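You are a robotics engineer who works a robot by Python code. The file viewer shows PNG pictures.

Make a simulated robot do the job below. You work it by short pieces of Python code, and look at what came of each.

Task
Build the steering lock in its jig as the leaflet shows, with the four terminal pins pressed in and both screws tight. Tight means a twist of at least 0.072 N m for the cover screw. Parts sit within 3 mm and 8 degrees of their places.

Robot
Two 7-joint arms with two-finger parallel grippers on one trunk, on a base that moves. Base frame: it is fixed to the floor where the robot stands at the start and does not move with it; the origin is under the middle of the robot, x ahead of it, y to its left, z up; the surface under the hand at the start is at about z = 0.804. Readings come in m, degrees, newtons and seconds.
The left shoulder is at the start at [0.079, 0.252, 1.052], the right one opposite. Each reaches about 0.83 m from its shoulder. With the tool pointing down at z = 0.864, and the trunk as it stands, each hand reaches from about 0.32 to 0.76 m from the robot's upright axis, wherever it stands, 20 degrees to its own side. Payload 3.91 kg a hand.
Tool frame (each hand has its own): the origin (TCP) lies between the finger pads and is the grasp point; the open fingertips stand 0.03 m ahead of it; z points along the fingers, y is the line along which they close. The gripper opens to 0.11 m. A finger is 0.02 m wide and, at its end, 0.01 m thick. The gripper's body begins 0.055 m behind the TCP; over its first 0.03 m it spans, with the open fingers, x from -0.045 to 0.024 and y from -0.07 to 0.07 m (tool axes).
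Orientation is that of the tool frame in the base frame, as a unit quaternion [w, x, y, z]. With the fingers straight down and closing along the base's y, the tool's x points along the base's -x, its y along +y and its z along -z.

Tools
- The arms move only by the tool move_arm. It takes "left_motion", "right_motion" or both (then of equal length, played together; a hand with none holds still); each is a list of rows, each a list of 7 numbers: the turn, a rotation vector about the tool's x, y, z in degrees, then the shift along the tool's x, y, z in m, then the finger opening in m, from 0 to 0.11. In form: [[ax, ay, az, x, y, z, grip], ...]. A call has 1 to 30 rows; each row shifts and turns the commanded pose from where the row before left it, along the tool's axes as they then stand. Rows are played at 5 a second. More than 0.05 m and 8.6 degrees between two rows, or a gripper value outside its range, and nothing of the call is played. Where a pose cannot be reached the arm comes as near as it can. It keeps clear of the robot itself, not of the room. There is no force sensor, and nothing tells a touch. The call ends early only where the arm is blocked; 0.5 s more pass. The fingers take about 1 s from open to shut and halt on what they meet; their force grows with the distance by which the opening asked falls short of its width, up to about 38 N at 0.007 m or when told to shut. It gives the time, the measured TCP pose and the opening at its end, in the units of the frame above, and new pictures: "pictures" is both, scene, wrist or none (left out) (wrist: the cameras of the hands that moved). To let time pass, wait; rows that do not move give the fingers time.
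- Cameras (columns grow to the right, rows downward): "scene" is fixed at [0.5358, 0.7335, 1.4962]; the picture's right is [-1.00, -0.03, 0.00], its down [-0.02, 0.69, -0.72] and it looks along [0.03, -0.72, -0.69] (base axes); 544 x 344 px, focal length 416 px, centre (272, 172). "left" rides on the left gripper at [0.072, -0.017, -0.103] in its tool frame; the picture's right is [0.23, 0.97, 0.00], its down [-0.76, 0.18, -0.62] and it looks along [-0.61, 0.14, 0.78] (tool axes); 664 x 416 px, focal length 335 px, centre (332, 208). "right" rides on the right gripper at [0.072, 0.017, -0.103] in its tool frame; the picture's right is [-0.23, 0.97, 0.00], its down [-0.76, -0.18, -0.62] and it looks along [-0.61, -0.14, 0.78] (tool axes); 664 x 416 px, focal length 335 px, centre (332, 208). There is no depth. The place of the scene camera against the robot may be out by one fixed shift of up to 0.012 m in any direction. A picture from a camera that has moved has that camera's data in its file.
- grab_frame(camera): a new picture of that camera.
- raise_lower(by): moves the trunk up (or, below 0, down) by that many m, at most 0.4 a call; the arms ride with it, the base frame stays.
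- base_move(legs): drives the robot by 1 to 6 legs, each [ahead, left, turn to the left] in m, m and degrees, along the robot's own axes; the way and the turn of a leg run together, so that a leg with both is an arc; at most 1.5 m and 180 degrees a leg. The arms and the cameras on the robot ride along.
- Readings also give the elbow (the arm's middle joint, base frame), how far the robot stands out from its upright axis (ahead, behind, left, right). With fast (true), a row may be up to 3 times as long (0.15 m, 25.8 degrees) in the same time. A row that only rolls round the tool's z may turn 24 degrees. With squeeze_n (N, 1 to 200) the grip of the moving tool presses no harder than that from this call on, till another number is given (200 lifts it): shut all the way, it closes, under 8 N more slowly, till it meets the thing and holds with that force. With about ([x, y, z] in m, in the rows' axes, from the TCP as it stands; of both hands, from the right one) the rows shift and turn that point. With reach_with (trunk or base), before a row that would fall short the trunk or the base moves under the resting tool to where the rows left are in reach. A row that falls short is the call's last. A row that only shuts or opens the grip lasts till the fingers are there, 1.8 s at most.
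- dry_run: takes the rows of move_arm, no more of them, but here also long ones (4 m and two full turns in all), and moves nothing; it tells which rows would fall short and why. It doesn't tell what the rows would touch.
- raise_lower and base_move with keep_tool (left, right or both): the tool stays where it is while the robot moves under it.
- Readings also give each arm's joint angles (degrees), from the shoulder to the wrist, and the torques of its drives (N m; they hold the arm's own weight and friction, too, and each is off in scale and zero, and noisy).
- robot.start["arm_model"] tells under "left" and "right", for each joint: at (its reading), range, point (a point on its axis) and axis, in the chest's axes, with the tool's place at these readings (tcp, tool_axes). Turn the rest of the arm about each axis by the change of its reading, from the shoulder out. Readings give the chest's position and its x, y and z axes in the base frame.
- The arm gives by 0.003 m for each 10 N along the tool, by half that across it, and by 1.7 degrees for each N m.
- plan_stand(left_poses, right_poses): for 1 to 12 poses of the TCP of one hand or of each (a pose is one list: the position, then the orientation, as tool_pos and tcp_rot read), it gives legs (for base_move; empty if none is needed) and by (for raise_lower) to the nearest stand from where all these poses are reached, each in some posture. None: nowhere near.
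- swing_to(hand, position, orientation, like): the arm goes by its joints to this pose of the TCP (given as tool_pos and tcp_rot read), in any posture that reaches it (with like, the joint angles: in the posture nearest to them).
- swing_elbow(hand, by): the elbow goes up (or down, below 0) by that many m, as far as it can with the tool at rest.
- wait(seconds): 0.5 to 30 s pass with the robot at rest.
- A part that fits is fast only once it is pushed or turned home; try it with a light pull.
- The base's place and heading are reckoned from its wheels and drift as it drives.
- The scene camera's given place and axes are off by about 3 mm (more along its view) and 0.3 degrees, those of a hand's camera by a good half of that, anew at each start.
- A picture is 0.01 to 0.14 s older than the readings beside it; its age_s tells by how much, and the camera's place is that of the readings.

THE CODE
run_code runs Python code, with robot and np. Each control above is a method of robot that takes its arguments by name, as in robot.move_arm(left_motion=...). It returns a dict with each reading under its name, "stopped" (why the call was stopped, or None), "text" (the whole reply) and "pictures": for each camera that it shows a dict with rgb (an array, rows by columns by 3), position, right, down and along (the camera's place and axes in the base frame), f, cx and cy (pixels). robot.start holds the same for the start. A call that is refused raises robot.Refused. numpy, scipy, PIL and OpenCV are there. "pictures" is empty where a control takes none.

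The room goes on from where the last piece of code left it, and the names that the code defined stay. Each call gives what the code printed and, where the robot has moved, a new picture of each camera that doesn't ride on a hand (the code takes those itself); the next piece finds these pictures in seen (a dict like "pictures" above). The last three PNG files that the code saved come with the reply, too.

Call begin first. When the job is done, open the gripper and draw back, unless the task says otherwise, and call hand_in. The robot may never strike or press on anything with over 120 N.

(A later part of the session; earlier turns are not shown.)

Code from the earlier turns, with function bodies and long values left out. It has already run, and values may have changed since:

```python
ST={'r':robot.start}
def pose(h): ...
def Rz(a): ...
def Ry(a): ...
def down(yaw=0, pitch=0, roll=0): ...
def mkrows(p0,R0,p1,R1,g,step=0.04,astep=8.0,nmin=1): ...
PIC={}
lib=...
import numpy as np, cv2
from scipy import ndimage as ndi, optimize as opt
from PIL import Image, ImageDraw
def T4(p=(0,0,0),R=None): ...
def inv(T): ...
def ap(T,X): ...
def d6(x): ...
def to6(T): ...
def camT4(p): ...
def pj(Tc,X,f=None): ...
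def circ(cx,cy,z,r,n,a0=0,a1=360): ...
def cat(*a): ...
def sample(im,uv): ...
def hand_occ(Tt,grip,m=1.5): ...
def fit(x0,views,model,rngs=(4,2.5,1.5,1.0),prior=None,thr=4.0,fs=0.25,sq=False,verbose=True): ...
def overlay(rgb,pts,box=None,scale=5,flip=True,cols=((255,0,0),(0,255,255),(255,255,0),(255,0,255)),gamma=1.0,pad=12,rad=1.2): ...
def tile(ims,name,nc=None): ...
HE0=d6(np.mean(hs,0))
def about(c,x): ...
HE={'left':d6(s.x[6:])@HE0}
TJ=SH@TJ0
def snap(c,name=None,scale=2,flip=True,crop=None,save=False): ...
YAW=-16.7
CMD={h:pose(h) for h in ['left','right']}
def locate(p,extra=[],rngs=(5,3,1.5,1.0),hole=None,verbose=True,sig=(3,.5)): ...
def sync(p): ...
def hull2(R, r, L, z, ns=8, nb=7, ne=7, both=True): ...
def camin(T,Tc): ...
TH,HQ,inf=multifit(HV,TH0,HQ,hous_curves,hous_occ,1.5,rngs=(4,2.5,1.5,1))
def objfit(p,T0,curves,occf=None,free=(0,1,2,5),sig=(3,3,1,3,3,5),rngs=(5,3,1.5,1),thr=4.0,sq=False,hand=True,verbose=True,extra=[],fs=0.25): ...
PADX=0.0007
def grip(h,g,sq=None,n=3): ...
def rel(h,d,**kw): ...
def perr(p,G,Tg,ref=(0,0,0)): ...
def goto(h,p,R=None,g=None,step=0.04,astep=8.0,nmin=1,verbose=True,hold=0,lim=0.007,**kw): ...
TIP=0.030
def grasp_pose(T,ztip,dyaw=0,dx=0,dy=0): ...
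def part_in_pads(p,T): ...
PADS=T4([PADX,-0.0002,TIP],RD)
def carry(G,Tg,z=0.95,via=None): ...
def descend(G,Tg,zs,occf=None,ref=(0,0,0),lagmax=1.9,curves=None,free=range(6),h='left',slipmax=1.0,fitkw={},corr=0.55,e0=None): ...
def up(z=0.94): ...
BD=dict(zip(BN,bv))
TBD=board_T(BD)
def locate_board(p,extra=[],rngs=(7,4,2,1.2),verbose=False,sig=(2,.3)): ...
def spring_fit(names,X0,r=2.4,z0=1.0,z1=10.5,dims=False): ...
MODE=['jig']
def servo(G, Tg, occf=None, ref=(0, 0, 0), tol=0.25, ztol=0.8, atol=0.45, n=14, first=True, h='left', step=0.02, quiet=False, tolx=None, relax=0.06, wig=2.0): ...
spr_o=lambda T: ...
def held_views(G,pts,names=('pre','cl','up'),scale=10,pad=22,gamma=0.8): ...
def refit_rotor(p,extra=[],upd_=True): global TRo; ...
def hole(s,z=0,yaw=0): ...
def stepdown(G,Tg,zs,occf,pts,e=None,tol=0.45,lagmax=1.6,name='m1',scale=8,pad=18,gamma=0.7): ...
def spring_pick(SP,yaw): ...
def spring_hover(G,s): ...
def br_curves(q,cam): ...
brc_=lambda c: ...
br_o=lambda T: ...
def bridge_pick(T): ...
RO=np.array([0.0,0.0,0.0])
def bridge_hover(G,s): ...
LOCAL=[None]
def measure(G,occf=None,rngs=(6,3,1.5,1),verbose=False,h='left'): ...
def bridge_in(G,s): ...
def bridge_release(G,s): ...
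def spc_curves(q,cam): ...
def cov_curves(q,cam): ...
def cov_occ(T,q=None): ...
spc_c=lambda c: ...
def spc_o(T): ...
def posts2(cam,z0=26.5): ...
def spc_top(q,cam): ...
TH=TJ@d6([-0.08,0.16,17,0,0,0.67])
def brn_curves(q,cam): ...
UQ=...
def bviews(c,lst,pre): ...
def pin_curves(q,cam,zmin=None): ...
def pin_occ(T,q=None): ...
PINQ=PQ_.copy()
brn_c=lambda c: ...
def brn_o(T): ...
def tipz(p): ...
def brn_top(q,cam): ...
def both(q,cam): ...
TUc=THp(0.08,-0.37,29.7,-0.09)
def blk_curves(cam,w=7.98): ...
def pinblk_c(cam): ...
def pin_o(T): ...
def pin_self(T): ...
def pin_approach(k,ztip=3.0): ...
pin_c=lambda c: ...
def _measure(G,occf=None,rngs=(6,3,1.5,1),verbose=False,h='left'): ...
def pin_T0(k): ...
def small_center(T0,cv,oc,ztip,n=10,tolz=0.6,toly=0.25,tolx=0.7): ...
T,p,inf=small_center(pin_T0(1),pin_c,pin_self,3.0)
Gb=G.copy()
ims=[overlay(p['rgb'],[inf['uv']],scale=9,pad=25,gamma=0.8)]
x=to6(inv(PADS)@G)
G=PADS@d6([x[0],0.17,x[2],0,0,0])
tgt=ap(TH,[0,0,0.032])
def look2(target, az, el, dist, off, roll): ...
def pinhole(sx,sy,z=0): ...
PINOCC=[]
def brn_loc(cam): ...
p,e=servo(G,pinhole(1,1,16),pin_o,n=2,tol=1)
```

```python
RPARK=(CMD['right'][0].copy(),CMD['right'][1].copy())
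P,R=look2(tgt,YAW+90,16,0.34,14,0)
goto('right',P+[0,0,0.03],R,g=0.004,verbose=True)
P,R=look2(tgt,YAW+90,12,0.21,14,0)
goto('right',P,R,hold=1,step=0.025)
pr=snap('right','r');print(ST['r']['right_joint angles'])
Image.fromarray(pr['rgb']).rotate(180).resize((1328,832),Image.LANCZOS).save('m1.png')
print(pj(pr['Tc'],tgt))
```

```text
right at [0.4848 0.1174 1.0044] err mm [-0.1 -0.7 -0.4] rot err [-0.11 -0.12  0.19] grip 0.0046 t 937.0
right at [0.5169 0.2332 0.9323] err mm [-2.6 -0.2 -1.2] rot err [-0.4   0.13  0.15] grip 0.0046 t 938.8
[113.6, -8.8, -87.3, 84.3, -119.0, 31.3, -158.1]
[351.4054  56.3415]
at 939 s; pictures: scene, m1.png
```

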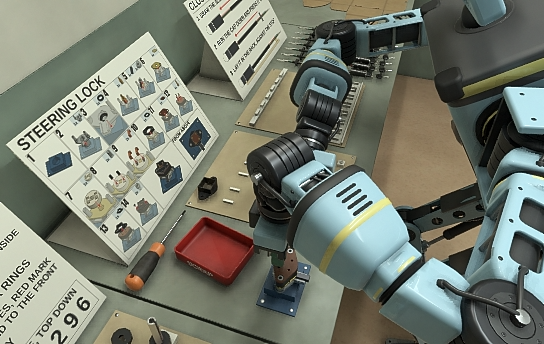

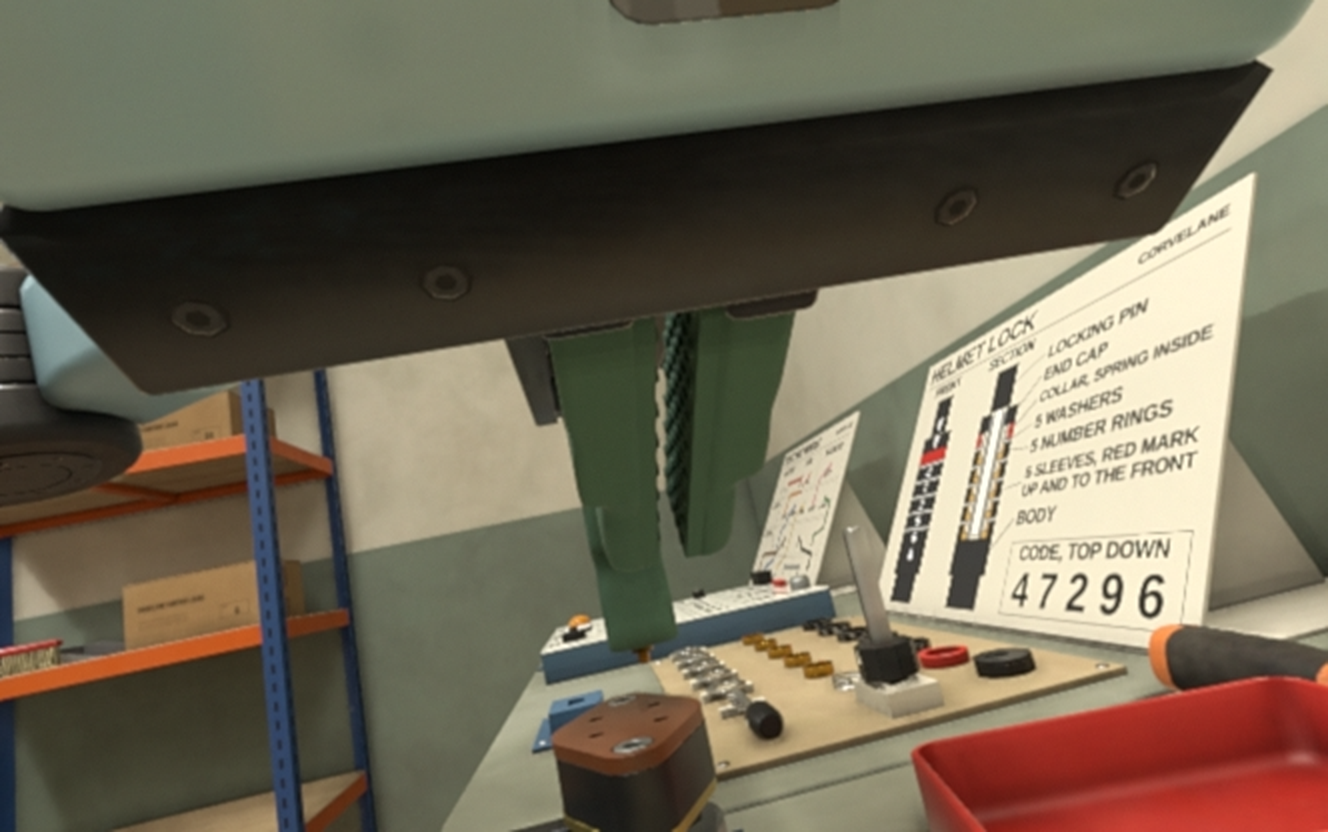

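```python
HE0R=inv(T4(pr['tp'],pr['tR']))@camT4(pr);print(to6(HE0R))
def side_curves(cam):
    # in the brown board's frame
    c=[hull2(UQ[0],UQ[1],29,0,12,10,10)]
    for sx in(1,-1):
        for sy in(1,-1): c.append(circ(sx*9,sy*10,0,UQ[6],10))
    for s in(1,-1): c+=[circ(-0.1,0.4+s*29,0.15,4.95,16)]
    return cat(*c)
def side_locate(pr,extra=[],rngs=(8,4,2,1.2),verbose=True,curves=None,T0=None,sig=(3,3,3,.4,.4,.4)):
    T0=TUc if T0 is None else T0
    Tc0=pr['Tc'];C=ap(T0,(curves or side_curves)(camin(T0,Tc0)))
    occ=hand_occ(T4(*CMD['left']),ST['r']['left_grip_width'],1.0)+extra
    c=T0[:3,3]
    x,inf=fit(np.zeros(6),[dict(rgb=pr['rgb'],occ=occ)],lambda x,k:(about(c,x)@Tc0,C),rngs=rngs,prior=lambda x:x/np.array(sig),verbose=False,thr=3.0)
    pr['Tc']=about(c,x)@Tc0;pr['uv']=pj(pr['Tc'],C[inf['ms'][0][0],0]);pr['inf']=inf
    if verbose: print('side',np.round(x,2),'n',inf['n'],'mad %.2f'%inf['mad'],np.round(inf['sd'],2))
    return pr
pr=side_locate(snap('right','r'))
Tpin=p['Tt']@G
pts=cat(circ(0,0,0,3.35,16),circ(0,0,1.7,3.35,16),circ(0,0,-3.5,2,12))[:,0]
u,v=pj(pr['Tc'],ap(TUc,[0,0,0.006]))
bx=(u-48,v-32,u+48,v+32)
tile([overlay(pr['rgb'],[pr['uv'],pj(pr['Tc'],ap(Tpin,pts))],box=bx,scale=12),overlay(pr['rgb'],[np.zeros((1,2))],box=bx,scale=12)],'m0',1)
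```

```text
[  72.5281   15.1612 -102.608   -27.6155  -34.6753   98.6695]
side [ 1.66 10.6  -4.04 -1.11 -1.45 -1.74] n [117] mad 0.43 [0.2  0.64 0.14 0.1  0.12 0.2 ]
at 939 s; pictures: m0.png
```

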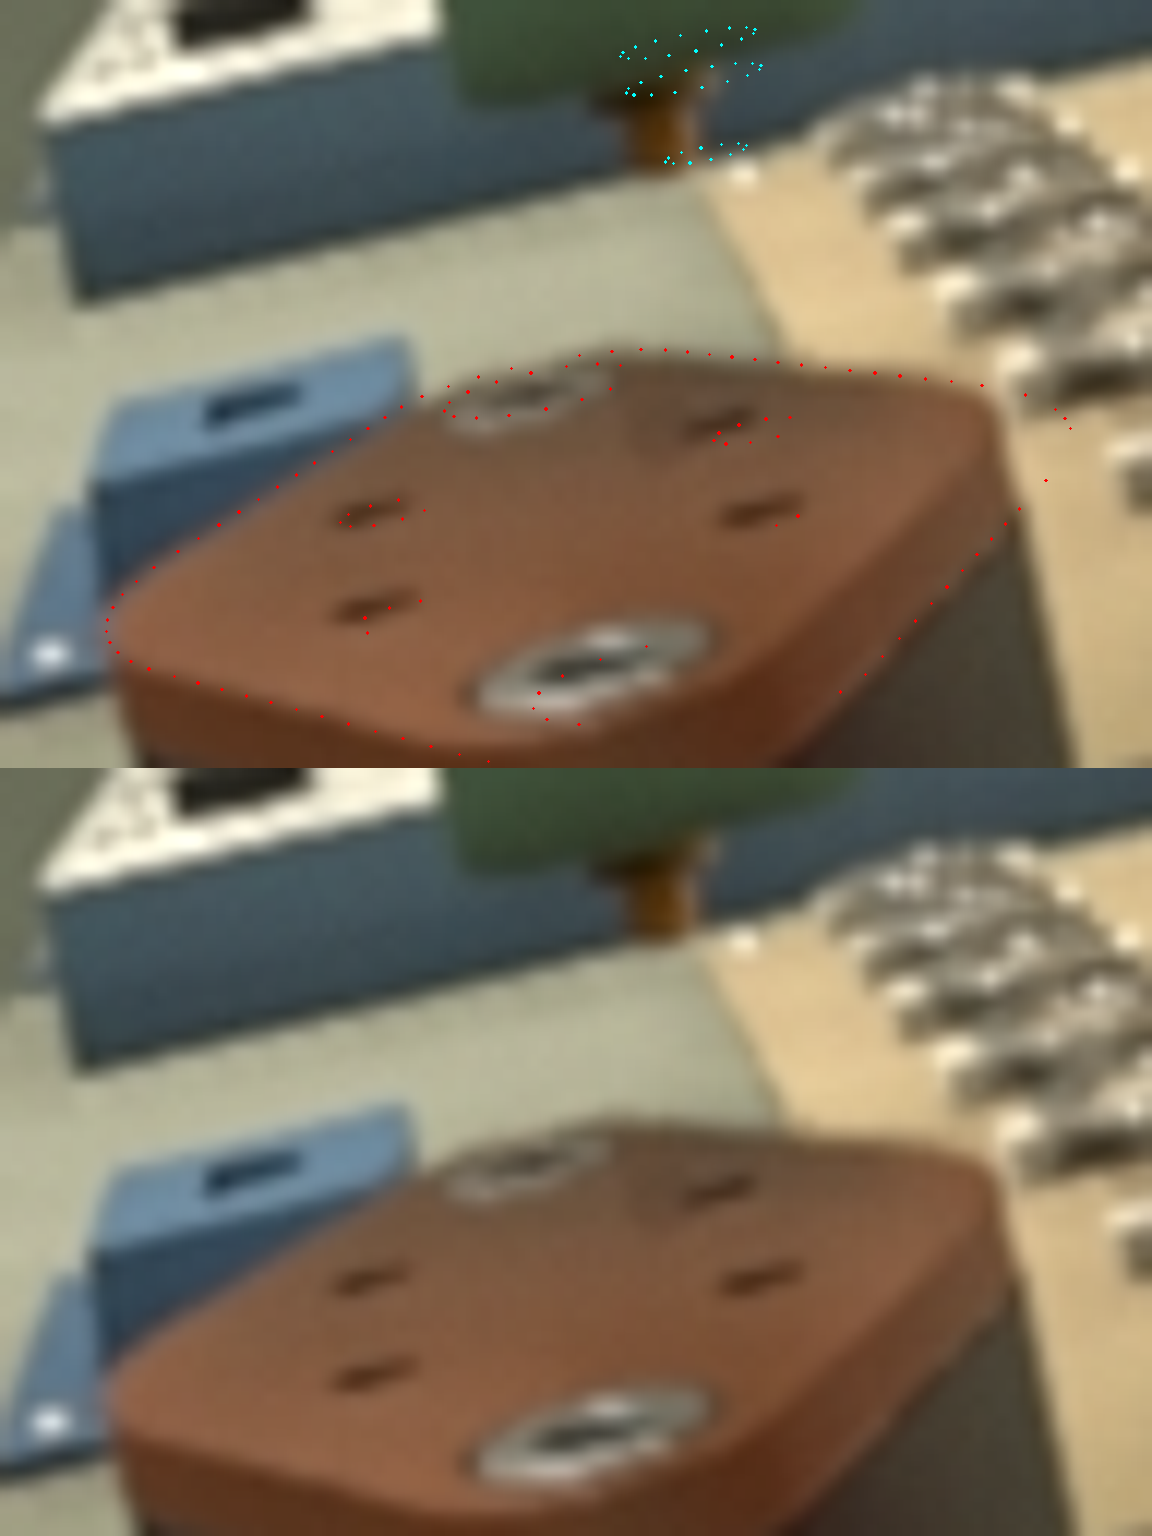

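```python
def darkblob(rgb,uv,s=2.2,n=12,sign=1):
    g=rgb.astype(float).mean(2);uv=np.array(uv,float)
    yy,xx=np.mgrid[:g.shape[0],:g.shape[1]]
    L=sign*(ndi.gaussian_filter(g,3.0)-ndi.gaussian_filter(g,0.8))
    for _ in range(n):
        x0,y0=int(uv[0]),int(uv[1]);sl=(slice(max(y0-9,0),y0+10),slice(x0-9,x0+10))
        w=np.maximum(L[sl],0)**1.5*np.exp(-((xx[sl]+PXO-uv[0])**2/(2*(1.6*s)**2)+(yy[sl]+PXO-uv[1])**2/(2*(0.8*s)**2)))
        uv=np.array([(w*xx[sl]).sum(),(w*yy[sl]).sum()])/w.sum()+PXO
    return uv
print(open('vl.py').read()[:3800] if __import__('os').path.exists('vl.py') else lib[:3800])
```

```text
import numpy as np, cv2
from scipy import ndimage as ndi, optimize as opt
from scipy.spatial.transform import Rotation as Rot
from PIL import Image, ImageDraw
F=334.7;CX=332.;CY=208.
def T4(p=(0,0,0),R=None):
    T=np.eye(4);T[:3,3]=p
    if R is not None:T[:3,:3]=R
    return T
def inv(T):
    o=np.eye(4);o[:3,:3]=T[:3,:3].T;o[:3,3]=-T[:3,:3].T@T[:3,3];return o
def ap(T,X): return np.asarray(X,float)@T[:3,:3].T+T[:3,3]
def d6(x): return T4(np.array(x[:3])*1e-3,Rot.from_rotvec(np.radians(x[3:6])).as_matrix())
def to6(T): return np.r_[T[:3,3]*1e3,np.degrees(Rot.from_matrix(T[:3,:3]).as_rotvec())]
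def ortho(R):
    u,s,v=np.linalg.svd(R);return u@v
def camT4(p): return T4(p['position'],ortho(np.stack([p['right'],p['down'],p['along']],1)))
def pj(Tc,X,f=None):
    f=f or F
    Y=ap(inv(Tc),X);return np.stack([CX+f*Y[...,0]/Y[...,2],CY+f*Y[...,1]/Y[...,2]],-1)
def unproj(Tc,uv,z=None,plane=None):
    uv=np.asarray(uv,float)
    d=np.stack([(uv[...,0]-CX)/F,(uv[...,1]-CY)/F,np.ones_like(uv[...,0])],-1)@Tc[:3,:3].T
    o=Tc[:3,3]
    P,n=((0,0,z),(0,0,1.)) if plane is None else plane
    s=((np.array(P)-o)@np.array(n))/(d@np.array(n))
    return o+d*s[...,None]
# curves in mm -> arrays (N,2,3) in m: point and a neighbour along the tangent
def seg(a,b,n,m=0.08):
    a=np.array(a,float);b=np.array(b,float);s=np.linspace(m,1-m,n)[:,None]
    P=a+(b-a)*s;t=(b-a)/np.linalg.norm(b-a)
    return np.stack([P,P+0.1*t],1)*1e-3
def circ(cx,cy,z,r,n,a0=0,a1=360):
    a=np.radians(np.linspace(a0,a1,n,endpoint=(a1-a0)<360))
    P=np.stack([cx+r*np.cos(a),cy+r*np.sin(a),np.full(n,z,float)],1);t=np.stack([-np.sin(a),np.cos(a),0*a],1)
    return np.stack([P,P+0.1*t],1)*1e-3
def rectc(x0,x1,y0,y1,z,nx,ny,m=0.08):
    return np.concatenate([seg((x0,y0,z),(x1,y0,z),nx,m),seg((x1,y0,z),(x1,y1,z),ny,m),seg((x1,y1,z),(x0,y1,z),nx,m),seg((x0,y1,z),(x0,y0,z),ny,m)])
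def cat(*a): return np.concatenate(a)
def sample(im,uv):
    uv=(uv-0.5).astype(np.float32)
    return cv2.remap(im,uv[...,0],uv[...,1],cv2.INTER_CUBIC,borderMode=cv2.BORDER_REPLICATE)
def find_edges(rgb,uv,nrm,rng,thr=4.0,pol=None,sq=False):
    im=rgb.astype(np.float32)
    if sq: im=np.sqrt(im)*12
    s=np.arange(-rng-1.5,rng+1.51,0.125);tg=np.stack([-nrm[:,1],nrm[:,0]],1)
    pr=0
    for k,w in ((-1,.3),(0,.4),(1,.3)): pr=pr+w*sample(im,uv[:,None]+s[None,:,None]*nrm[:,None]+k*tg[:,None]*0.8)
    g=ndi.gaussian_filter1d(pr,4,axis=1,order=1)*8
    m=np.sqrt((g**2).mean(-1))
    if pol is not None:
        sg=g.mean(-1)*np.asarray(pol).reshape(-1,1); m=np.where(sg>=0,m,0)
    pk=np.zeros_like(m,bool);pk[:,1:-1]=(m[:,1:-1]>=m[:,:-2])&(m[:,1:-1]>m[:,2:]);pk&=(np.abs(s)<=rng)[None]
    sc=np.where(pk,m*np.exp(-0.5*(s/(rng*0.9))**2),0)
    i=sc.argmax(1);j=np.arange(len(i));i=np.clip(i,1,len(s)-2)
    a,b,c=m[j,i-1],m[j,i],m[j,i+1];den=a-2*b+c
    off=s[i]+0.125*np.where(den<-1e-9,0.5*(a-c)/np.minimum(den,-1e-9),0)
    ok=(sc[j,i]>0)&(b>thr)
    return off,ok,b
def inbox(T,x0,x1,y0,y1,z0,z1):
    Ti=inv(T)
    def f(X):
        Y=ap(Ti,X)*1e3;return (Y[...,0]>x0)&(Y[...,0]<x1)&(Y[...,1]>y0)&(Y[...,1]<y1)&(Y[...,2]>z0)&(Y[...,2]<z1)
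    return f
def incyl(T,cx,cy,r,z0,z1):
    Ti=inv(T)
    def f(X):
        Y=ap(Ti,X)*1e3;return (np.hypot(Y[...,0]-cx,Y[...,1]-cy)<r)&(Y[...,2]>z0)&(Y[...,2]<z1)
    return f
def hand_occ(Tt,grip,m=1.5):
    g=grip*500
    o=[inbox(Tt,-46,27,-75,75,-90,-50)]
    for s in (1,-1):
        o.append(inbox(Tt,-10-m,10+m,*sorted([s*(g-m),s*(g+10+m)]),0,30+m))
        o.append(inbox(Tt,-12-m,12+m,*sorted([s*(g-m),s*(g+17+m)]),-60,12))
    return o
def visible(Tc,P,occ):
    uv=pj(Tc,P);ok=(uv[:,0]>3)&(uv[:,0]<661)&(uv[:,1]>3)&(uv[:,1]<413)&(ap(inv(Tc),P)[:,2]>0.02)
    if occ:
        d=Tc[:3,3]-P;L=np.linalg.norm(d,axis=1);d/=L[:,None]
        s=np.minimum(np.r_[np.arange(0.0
at 939 s; pictures: none, as the robot has not moved
```

```python
PXO=0.5
HPT=np.array([[9,10,0],[9,-10,0],[-9,10,0],[-9,-10,0],[-0.1,29.4,0.1],[-0.1,-28.6,0.1]])*1e-3
def side_locate(pr,use=range(6),guess=None,verbose=True,T0=None,pts=None):
    T0=TUc if T0 is None else T0
    X=ap(T0,(HPT if pts is None else pts)[list(use)]);Tc0=pr['Tc'] if guess is None else guess;c=T0[:3,3]
    uv0=pj(Tc0,X)
    # coarse shift
    g=pr['rgb'].astype(np.float32).mean(2);L=ndi.gaussian_filter(g,3.0)-ndi.gaussian_filter(g,0.9)
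    sh=np.array([(a,b) for a in np.arange(-9,9.1,0.5) for b in np.arange(-9,9.1,0.5)])
    sc=np.clip(sample(L,uv0[None]+sh[:,None]),0,12).sum(1);s=sh[sc.argmax()]
    uv=np.array([darkblob(pr['rgb'],u+s,s=1.8) for u in uv0])
    f=lambda x:np.r_[(pj(about(c,x)@Tc0,X)-uv).ravel()/0.15,x/np.array([3,3,3,.4,.4,.4])]
    x=opt.least_squares(f,np.zeros(6),loss='soft_l1').x
    pr['Tc']=about(c,x)@Tc0;pr['uv']=uv
    if verbose: print('side',np.round(x,2),'res px',np.round(pj(pr['Tc'],X)-uv,2).tolist())
    return pr
def sideview(pr,pts,c,w=40,h=26,scale=12,gamma=1):
    u,v=pj(pr['Tc'],c);return overlay(pr['rgb'],pts,box=(u-w,v-h,u+w,v+h),scale=scale,gamma=gamma)
LOCAL[0]=(TUc,lambda c:both([-0.1,0.4,0.11],c),[])
p,e=servo(G,pinhole(1,1,11),pin_o,n=3,tol=0.6);print('local shift',p['lshift'])
pr=side_locate(snap('right','r'))
Tpin=p['Tt']@G
tile([sideview(pr,[pr['uv'],pj(pr['Tc'],ap(Tpin,pts))],ap(TUc,[0,0,0.004])),sideview(pr,[np.zeros((1,2))],ap(TUc,[0,0,0.004]))],'m0',1)
```

```text
servo 0 [-1.06  0.53  0.07 -0.08 -0.02  0.37] n 83 mad 0.13
 servo 1 [ 0.44 -0.19  0.29 -0.05 -0.08 -0.15] n 81 mad 0.15
local shift [ 0.0768 -0.2069  0.    ]
side [-0.06  0.66 -2.47 -0.21  0.08  0.48] res px [[4.6, -2.68], [0.01, 0.0], [0.0, -0.01], [0.35, -0.17], [-1.14, 0.31], [-1.56, 0.23]]
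at 940 s; pictures: scene, m0.png
```

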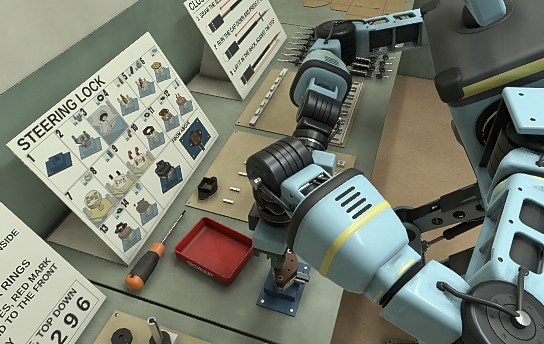

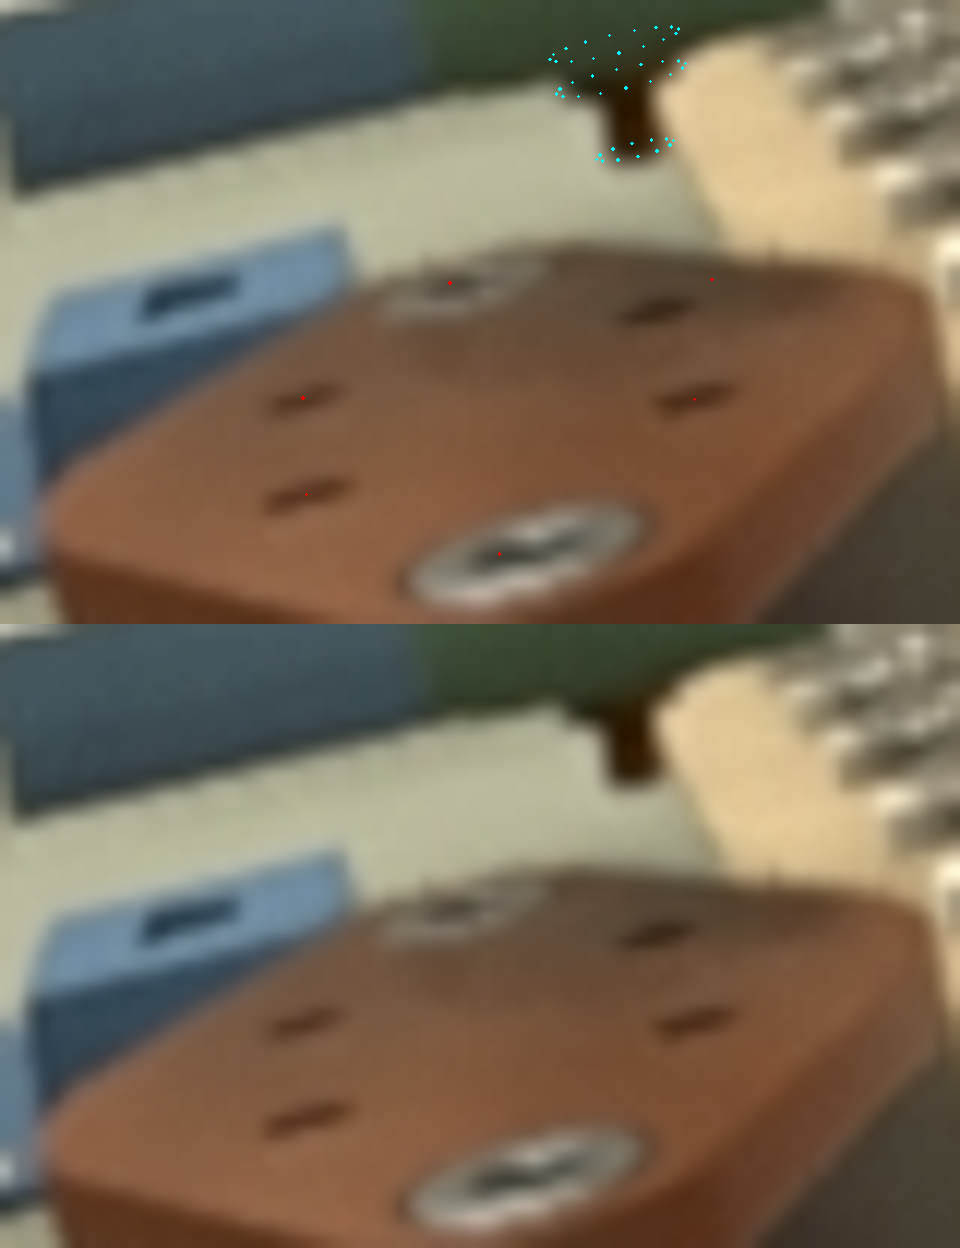

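```python
TcR=pr['Tc'].copy()
def rsnap():
    pr=snap('right','r');pr['Tc']=TcR;return pr
pts=cat(circ(0,0,0,3.35,16),circ(0,0,-3.7,1.7,12))[:,0]
def pin_steps(G,sx,sy,zs,e=None,lagmax=1.6,corr=0.4,name='m0',side=True):
    ims=[];Tg=pinhole(sx,sy,0)
    for z in zs:
        p,e=descend(G,Tg,[z],pin_o,e0=e,lagmax=lagmax,corr=corr)
        if side: ims.append(sideview(rsnap(),[pj(TcR,ap(p['Tt']@G,pts))],ap(Tg,[0,0,0.003]),w=20,h=14,scale=12,gamma=0.65))
        if e[2]-z>lagmax:break
    if side: tile(ims,name,3)
    return p,e
p,e=servo(G,pinhole(1,1,5.2),pin_o,tol=0.2,ztol=0.6,atol=0.5,quiet=True)
p,e=pin_steps(G,1,1,[4.2,3,2,1,0])
```

```text
servo 2 [-0.14  0.09  0.24 -0.03 -0.13 -0.11] n 83 mad 0.15
 z cmd 4.2 is [-0.12  0.1   3.41 -0.06 -0.19 -0.13] lag -0.79  tq [11.01, 2.55, 7.84, 1.56]
 z cmd 3.0 is [-0.21  0.11  2.4  -0.05 -0.17 -0.13] lag -0.60  tq [11.41, 2.44, 7.9, 1.73]
 z cmd 2.0 is [-0.25  0.12  1.32 -0.07 -0.2  -0.06] lag -0.68  tq [11.25, 2.86, 7.7, 1.57]
 z cmd 1.0 is [-0.3   0.12  1.36 -0.07 -0.24 -0.06] lag 0.36  tq [11.98, 2.36, 8.03, 1.24]
 z cmd 0.0 is [-0.2  -0.02  0.59 -0.07 -0.16 -0.12] lag 0.59  tq [11.57, 2.29, 7.96, 1.1]
at 944 s; pictures: scene, m0.png
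```

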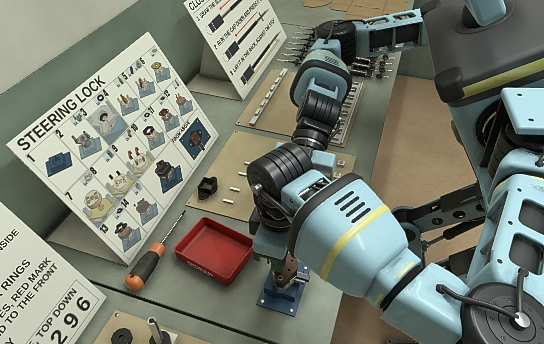

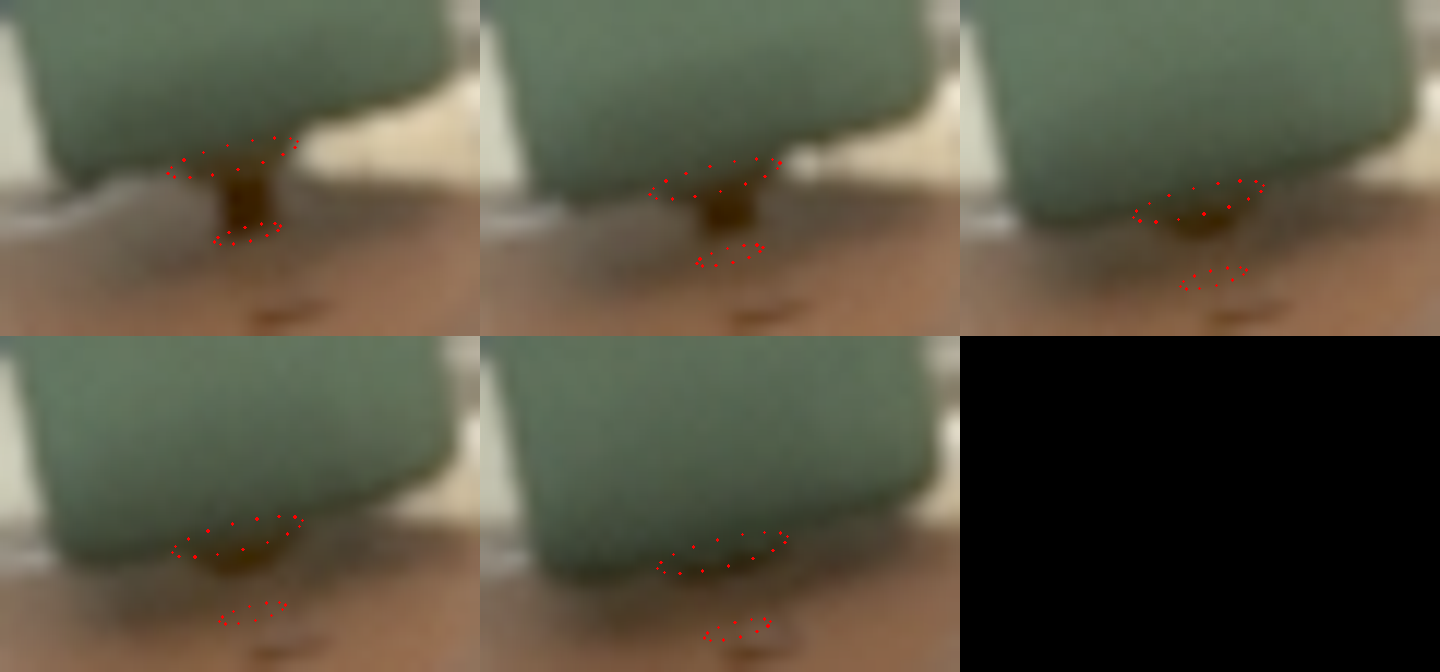

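```python
print('barrel',HQ)
grip('left',0.0,sq=200,n=2)
def press(G,Tg,zs,occf,h='left'):
    out=[]
    for z in zs:
        cur=(inv(Tg)@T4(*CMD[h])@G)[2,3]*1e3
        rel(h,(0,0,z-cur),hold=1,verbose=False,step=0.003,lim=0.02)
        C=CMD[h];P,R=pose(h);CMD[h]=(P,C[1])
        try: p=measure(G,occf,h=h)
        finally: CMD[h]=C
        e=perr(p,G,Tg);out.append((z,e,p))
        print(' z cmd %.1f'%z,'is',np.round(e,2),'~N %.1f'%((e[2]-z)*3.3),'grip',p['grip'],'tq',ST['r'][h+'_joint torques'][:4],np.round(p.get('lshift',[0,0])[:2],2))
    return out
out=press(G,pinhole(1,1),[-1,-2,-3,-4,-5,-6,-7.5,-9],pin_o)
pinpts=pin_curves(PINQ,camin(G,HE['left']))[:,0]
tile([overlay(o[2]['rgb'],[pj(HE['left'],ap(G,pinpts))],scale=9,pad=14,gamma=0.6) for o in out[::2]+out[-1:]],'m0')
```

```text
barrel [ 28.9747  29.9199   4.9494   2.5658   6.9571   7.0088  10.3413  21.9129   8.454  -16.3983 -37.8041   5.7238   8.8405   2.7669   5.0476  16.8979
 -34.6417]
grip 0.0025 None
 z cmd -1.0 is [-0.1   0.07  0.56 -0.04 -0.21 -0.1 ] ~N 5.1 grip 0.0025 tq [11.01, 1.96, 7.44, 1.89] [0.47 0.06]
 z cmd -2.0 is [-0.1   0.06  0.55  0.03 -0.25 -0.09] ~N 8.4 grip 0.0025 tq [8.32, 1.59, 6.36, 1.43] [ 0.5 -0. ]
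 z cmd -3.0 is [-0.1   0.02  0.5   0.05 -0.31 -0.1 ] ~N 11.6 grip 0.0025 tq [7.86, 1.74, 5.74, 1.71] [0.51 0.03]
local weak [148] 0.4587754520872209
 z cmd -4.0 is [ 0.48  0.19  0.46  0.07 -0.25 -0.12] ~N 14.7 grip 0.0025 tq [6.89, 1.91, 4.55, 1.46] [ 0.54 -0.03]
local weak [144] 0.44510076404240684
 z cmd -5.0 is [ 0.51  0.19  0.45  0.08 -0.27 -0.1 ] ~N 18.0 grip 0.0025 tq [6.37, 1.64, 4.34, 1.57] [ 0.29 -0.21]
local weak [148] 0.4880676298739569
 z cmd -6.0 is [ 0.47  0.16  0.45  0.11 -0.36 -0.11] ~N 21.3 grip 0.0025 tq [5.99, 1.32, 3.53, 0.97] [ 0.51 -0.04]
local weak [145] 0.4451787899506638
 z cmd -7.5 is [ 0.58  0.16  0.4   0.14 -0.36 -0.09] ~N 26.1 grip 0.0025 tq [4.62, 1.09, 2.29, 1.96] [ 0.3  -0.23]
 z cmd -9.0 is [ 0.23  0.28  0.4   0.15 -0.41 -0.07] ~N 31.0 grip 0.0025 tq [4.26, 0.95, 2.1, 1.87] [ 0.29 -0.23]
at 949 s; pictures: scene, m0.png
```

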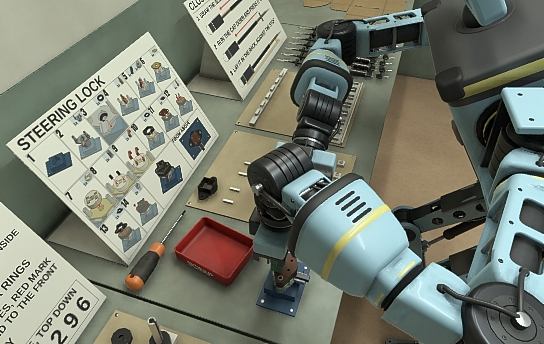

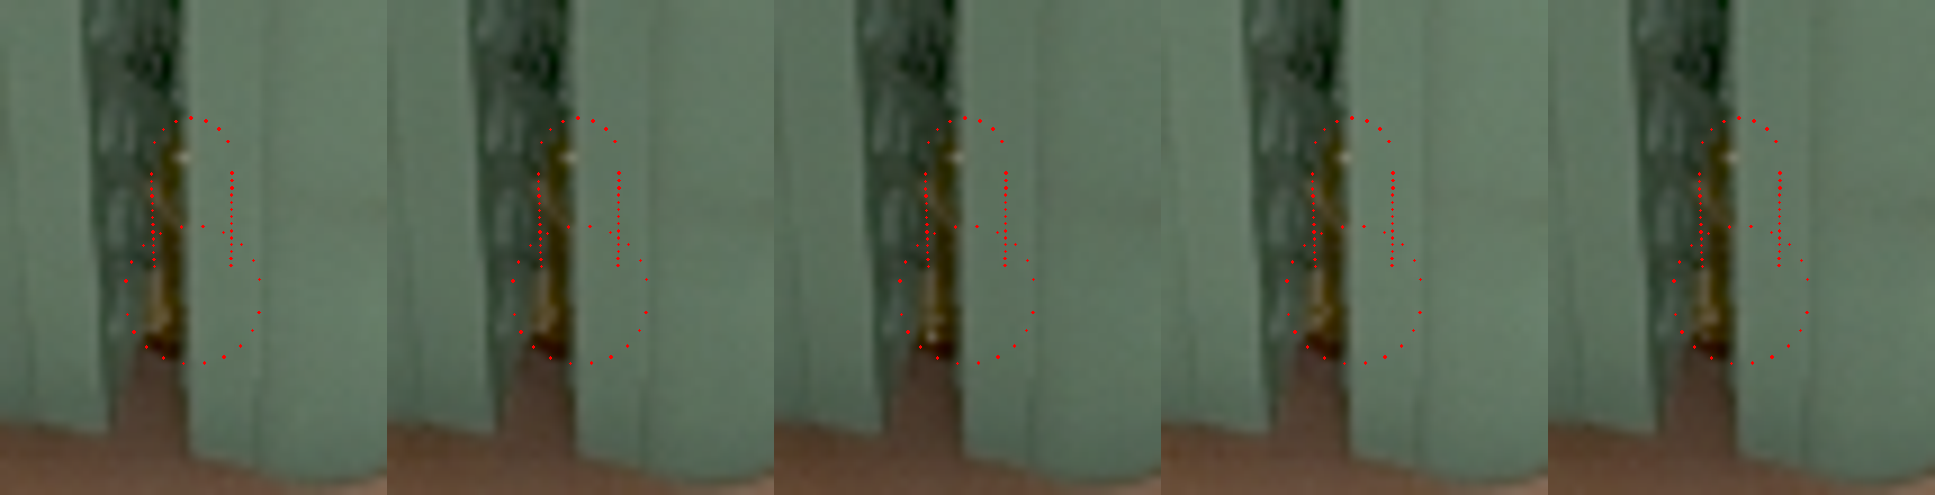

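```python
Tg=pinhole(1,1)
def zto(G,Tg,z,h='left'):
    cur=(inv(Tg)@T4(*CMD[h])@G)[2,3]*1e3
    rel(h,(0,0,z-cur),hold=1,verbose=False,step=0.003,lim=0.02)
zto(G,Tg,0.3)
LOCAL[0]=None
p=measure(G,pin_o);print(np.round(perr(p,G,Tg),2));r0=rsnap()
bt=lambda c:brn_top(UQ,c)
T,inf=objfit(p,TUc,bt,None,free=range(6),sig=(1,1,1,1,1,1),extra=pin_o(p['Tt']@G),rngs=(2.5,1.5,1));
zto(G,Tg,2.0)
p=measure(G,pin_o);print(np.round(perr(p,G,Tg),2));r1=rsnap()
T,inf=objfit(p,TUc,bt,None,free=range(6),sig=(1,1,2,3,3,1),extra=pin_o(p['Tt']@G),rngs=(3,1.5,1));
tile([sideview(r,[np.zeros((1,2))],ap(TUc,[0,0,-0.002]),w=46,h=28,scale=11,gamma=0.65) for r in (r0,r1)],'m0',1)
```

```text
[ 0.12 -0.35  0.55  0.02 -0.21 -0.07]
objfit [ 0.37 -0.29 -0.26 -0.01 -0.03 -0.01] sd [0.06 0.03 0.15 0.23 0.34 0.13] n [89] mad 0.11
[ 0.01 -0.55  1.86 -0.06 -0.2  -0.11]
objfit [ 0.26 -0.49  1.   -0.17 -0.53 -0.06] sd [0.07 0.03 0.16 0.25 0.39 0.14] n [88] mad 0.14
at 950 s; pictures: scene, m0.png
```

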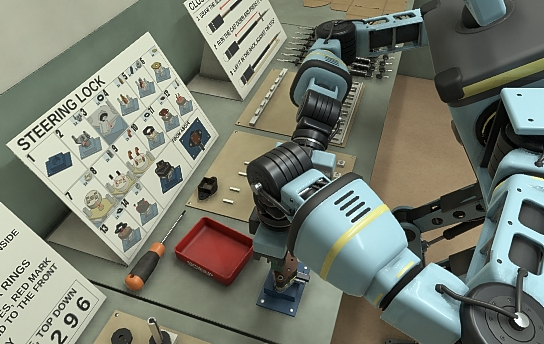

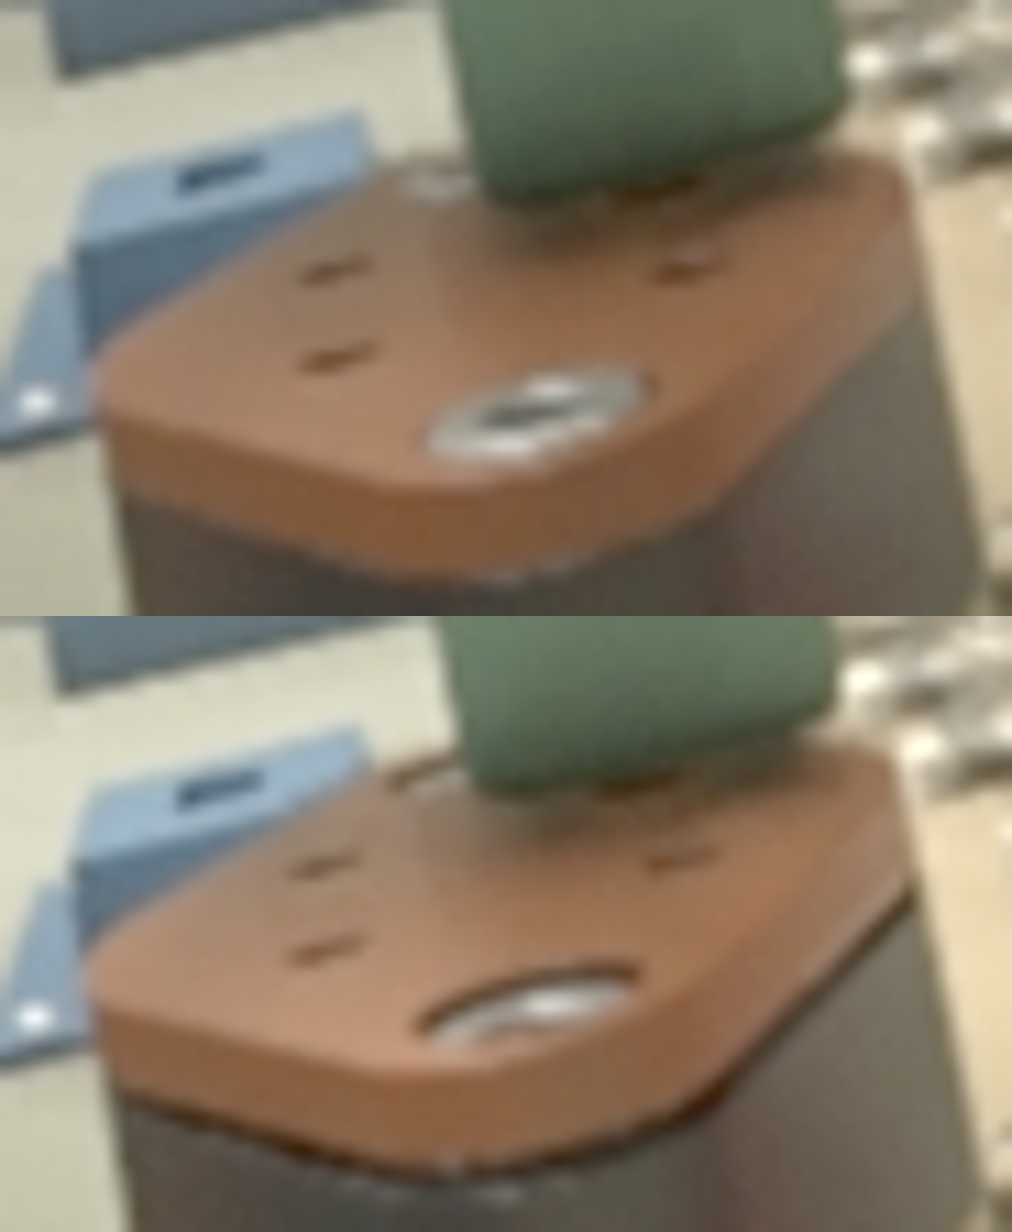

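```python
zto(G,Tg,-1.0);zto(G,Tg,0.2)
r=grip('left',0.009);assert r['left_grip_width']>0.007
rel('left',(0,0,22),hold=1,step=0.008,verbose=False)
grip('left',0.04)
p=measure(None);sync(p)
PINOCC+=pin_o(pinhole(1,1))[:2]
T,inf=objfit(p,TUc,bt,None,free=(0,1,2,5),sig=(1,1,1,1,1,1),extra=PINOCC,rngs=(2.5,1.5,1));print(to6(inv(TH)@T))
Tp,i2=objfit(p,T@T4([.009,.010,0]),pin_c,pin_self,free=(2,),sig=(.3,.3,2,1,1,1),rngs=(2.5,1.5,1))
pr=rsnap()
tile([overlay(p['rgb'],[inf['uv'],i2['uv']],scale=6,pad=10),sideview(pr,[pj(TcR,ap(pinhole(1,1),pin_curves(PINQ,camin(pinhole(1,1),TcR))[:,0]))],ap(pinhole(1,1),[0,0,0.006]),w=22,h=24,scale=14,gamma=0.65)],'m0')
```

```text
grip 0.0089 None
grip 0.0401 None
objfit [-0.15  0.17 -0.35 -0.59] sd [0.05 0.03 0.13 0.08] n [99] mad 0.17
[-0.0649 -0.2006 29.3462  0.      0.     -0.6776]
objfit [0.99] sd [0.18] n [50] mad 0.18
at 955 s; pictures: scene
```

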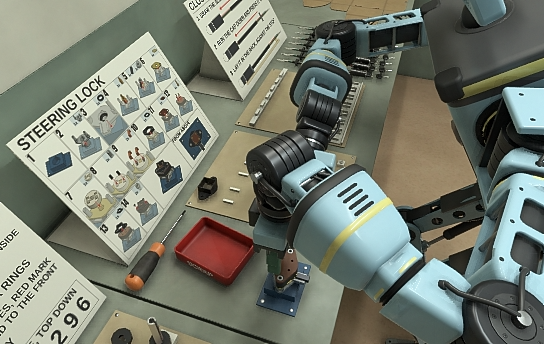

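```python
tile([overlay(p['rgb'],[inf['uv'],i2['uv']],scale=6,pad=10),sideview(pr,[pj(TcR,ap(pinhole(1,1),pin_curves(PINQ,camin(pinhole(1,1),TcR))[:,0]))],ap(pinhole(1,1),[0,0,0.006]),w=22,h=24,scale=14,gamma=0.65),sideview(pr,[np.zeros((1,2))],ap(pinhole(1,1),[0,0,0.006]),w=22,h=24,scale=14,gamma=0.65)],'m2')
```

```text
at 955 s; pictures: none, as the robot has not moved
```

View m2.png

```text
The path m2.png is not an absolute path, it should start with `/`. Maybe you meant /m2.png?
```

View /workdir/runs/start0/m2.png

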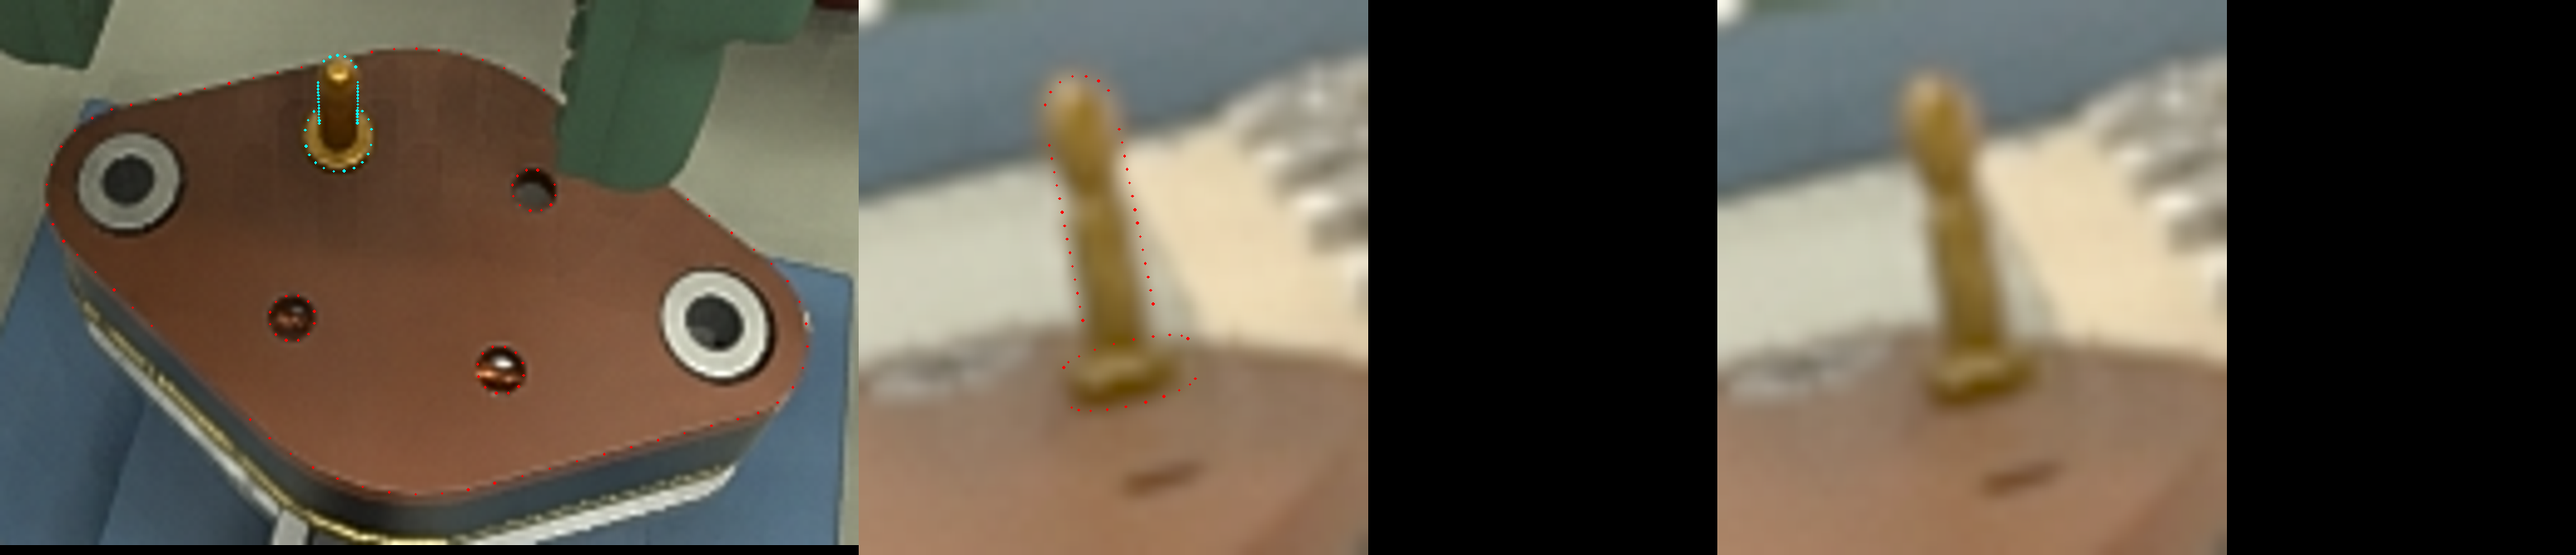

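```python
import os
def right_out():
    P,R=look2(tgt,YAW+90,16,0.34,14,0)
    goto('right',P+[0,0,0.03],R,verbose=False);goto('right',*RPARK,verbose=False)
def right_in(el=12,dist=0.21,t=None,off=14):
    t=tgt if t is None else t
    P,R=look2(tgt,YAW+90,16,0.34,14,0)
    goto('right',P+[0,0,0.03],R,g=0.004,verbose=False)
    P,R=look2(t,YAW+90,el,dist,off,0);goto('right',P,R,hold=1,step=0.025,verbose=False)
right_out()
def pin_pick(k,ztip=3.0):
    MODE[0]='board';T0=pin_T0(k)
    P,R=grasp_pose(T0,45,0);up(0.935)
    goto('left',[P[0],P[1],0.93],R,g=0.02,verbose=False,step=0.03)
    goto('left',P,R,hold=1,verbose=False)
    p=measure(None);sync(p)
    P,R=grasp_pose(T0,22,0);goto('left',P,R,g=0.014,hold=1,verbose=False)
    p=measure(None);sync(p)
    P,R=grasp_pose(T0,ztip+1,0);goto('left',P,R,hold=1,verbose=False,step=0.008)
    T,p,inf=small_center(T0,pin_c,pin_self,ztip)
    x=part_in_pads(p,T)
    ims=[overlay(p['rgb'],[inf['uv']],scale=9,pad=18,gamma=0.8)]
    grip('left',0.0,sq=20)
    rel('left',(0,0,7),hold=1,nmin=3,verbose=False);rel('left',(0,0,25),hold=1,step=0.02,verbose=False)
    p=snap('left','g1');ims.append(overlay(p['rgb'],[inf['uv']],scale=9,pad=18,gamma=0.6));tile(ims,'m0')
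    assert p['grip']>0.0015
    return PADS@d6([x[0],0.17,x[2],0,0,0])
def refit_brown(p,extra=[]):
    global TUc
    T,inf=objfit(p,TUc,bt,None,free=(0,1,5),sig=(.6,.6,1,1,1,.6),extra=PINOCC+extra,rngs=(2.5,1.5,1),verbose=False)
    print('board in TH',np.round(to6(inv(TH)@T),2),inf['n'],'mad %.2f'%inf['mad']);TUc=T;return inf
def pin_hover(G,sx,sy):
    MODE[0]='jig';LOCAL[0]=None
    carry(G,pinhole(sx,sy,30),z=0.935)
    p,e=servo(G,pinhole(sx,sy,26),pin_o,n=2,tol=1,quiet=True);refit_brown(p,pin_o(p['Tt']@G))
    p,e=servo(G,pinhole(sx,sy,12),pin_o,n=2,tol=1,quiet=True,step=0.008);refit_brown(p,pin_o(p['Tt']@G))
    LOCAL[0]=(TUc,bt,PINOCC)
    p,e=servo(G,pinhole(sx,sy,5.6),pin_o,tol=0.2,ztol=0.6,atol=0.5,quiet=True,step=0.008);print('local',p['lshift'],p['linf']['n'],p['linf']['mad'])
    tile([overlay(p['rgb'],[pj(p['Tc'],ap(TUc,bt(None)[:,0]))],scale=6,pad=15)],'m1')
    return p,e
G=pin_pick(2)
p,e=pin_hover(G,1,-1)
```

```text
in pads [-0.24 -1.31 -2.81  0.19  0.12 -0.09] [48] mad 0.33 board mad 0.28
in pads [ 0.29 -0.07 -2.71  0.18  0.07 -0.1 ] [50] mad 0.22 board mad 0.27
grip 0.0026 None
 servo 1 [ 0.69  0.3  -0.15  0.27 -0.03  0.03] n 98 mad 0.13
board in TH [-0.13  0.06 29.7   0.    0.   -0.64] [95] mad 0.28
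 servo 1 [ 0.64  0.35  0.53 -0.08 -0.3   0.11] n 100 mad 0.15
board in TH [-0.17 -0.1  29.7   0.    0.   -0.64] [79] mad 0.23
 servo 5 [ 0.08 -0.13 -0.34 -0.04 -0.34  0.12] n 104 mad 0.16
local [ 0.0315 -0.078   0.    ] [77] 0.2472766501684676
at 977 s; pictures: scene, m0.png, m1.png
```

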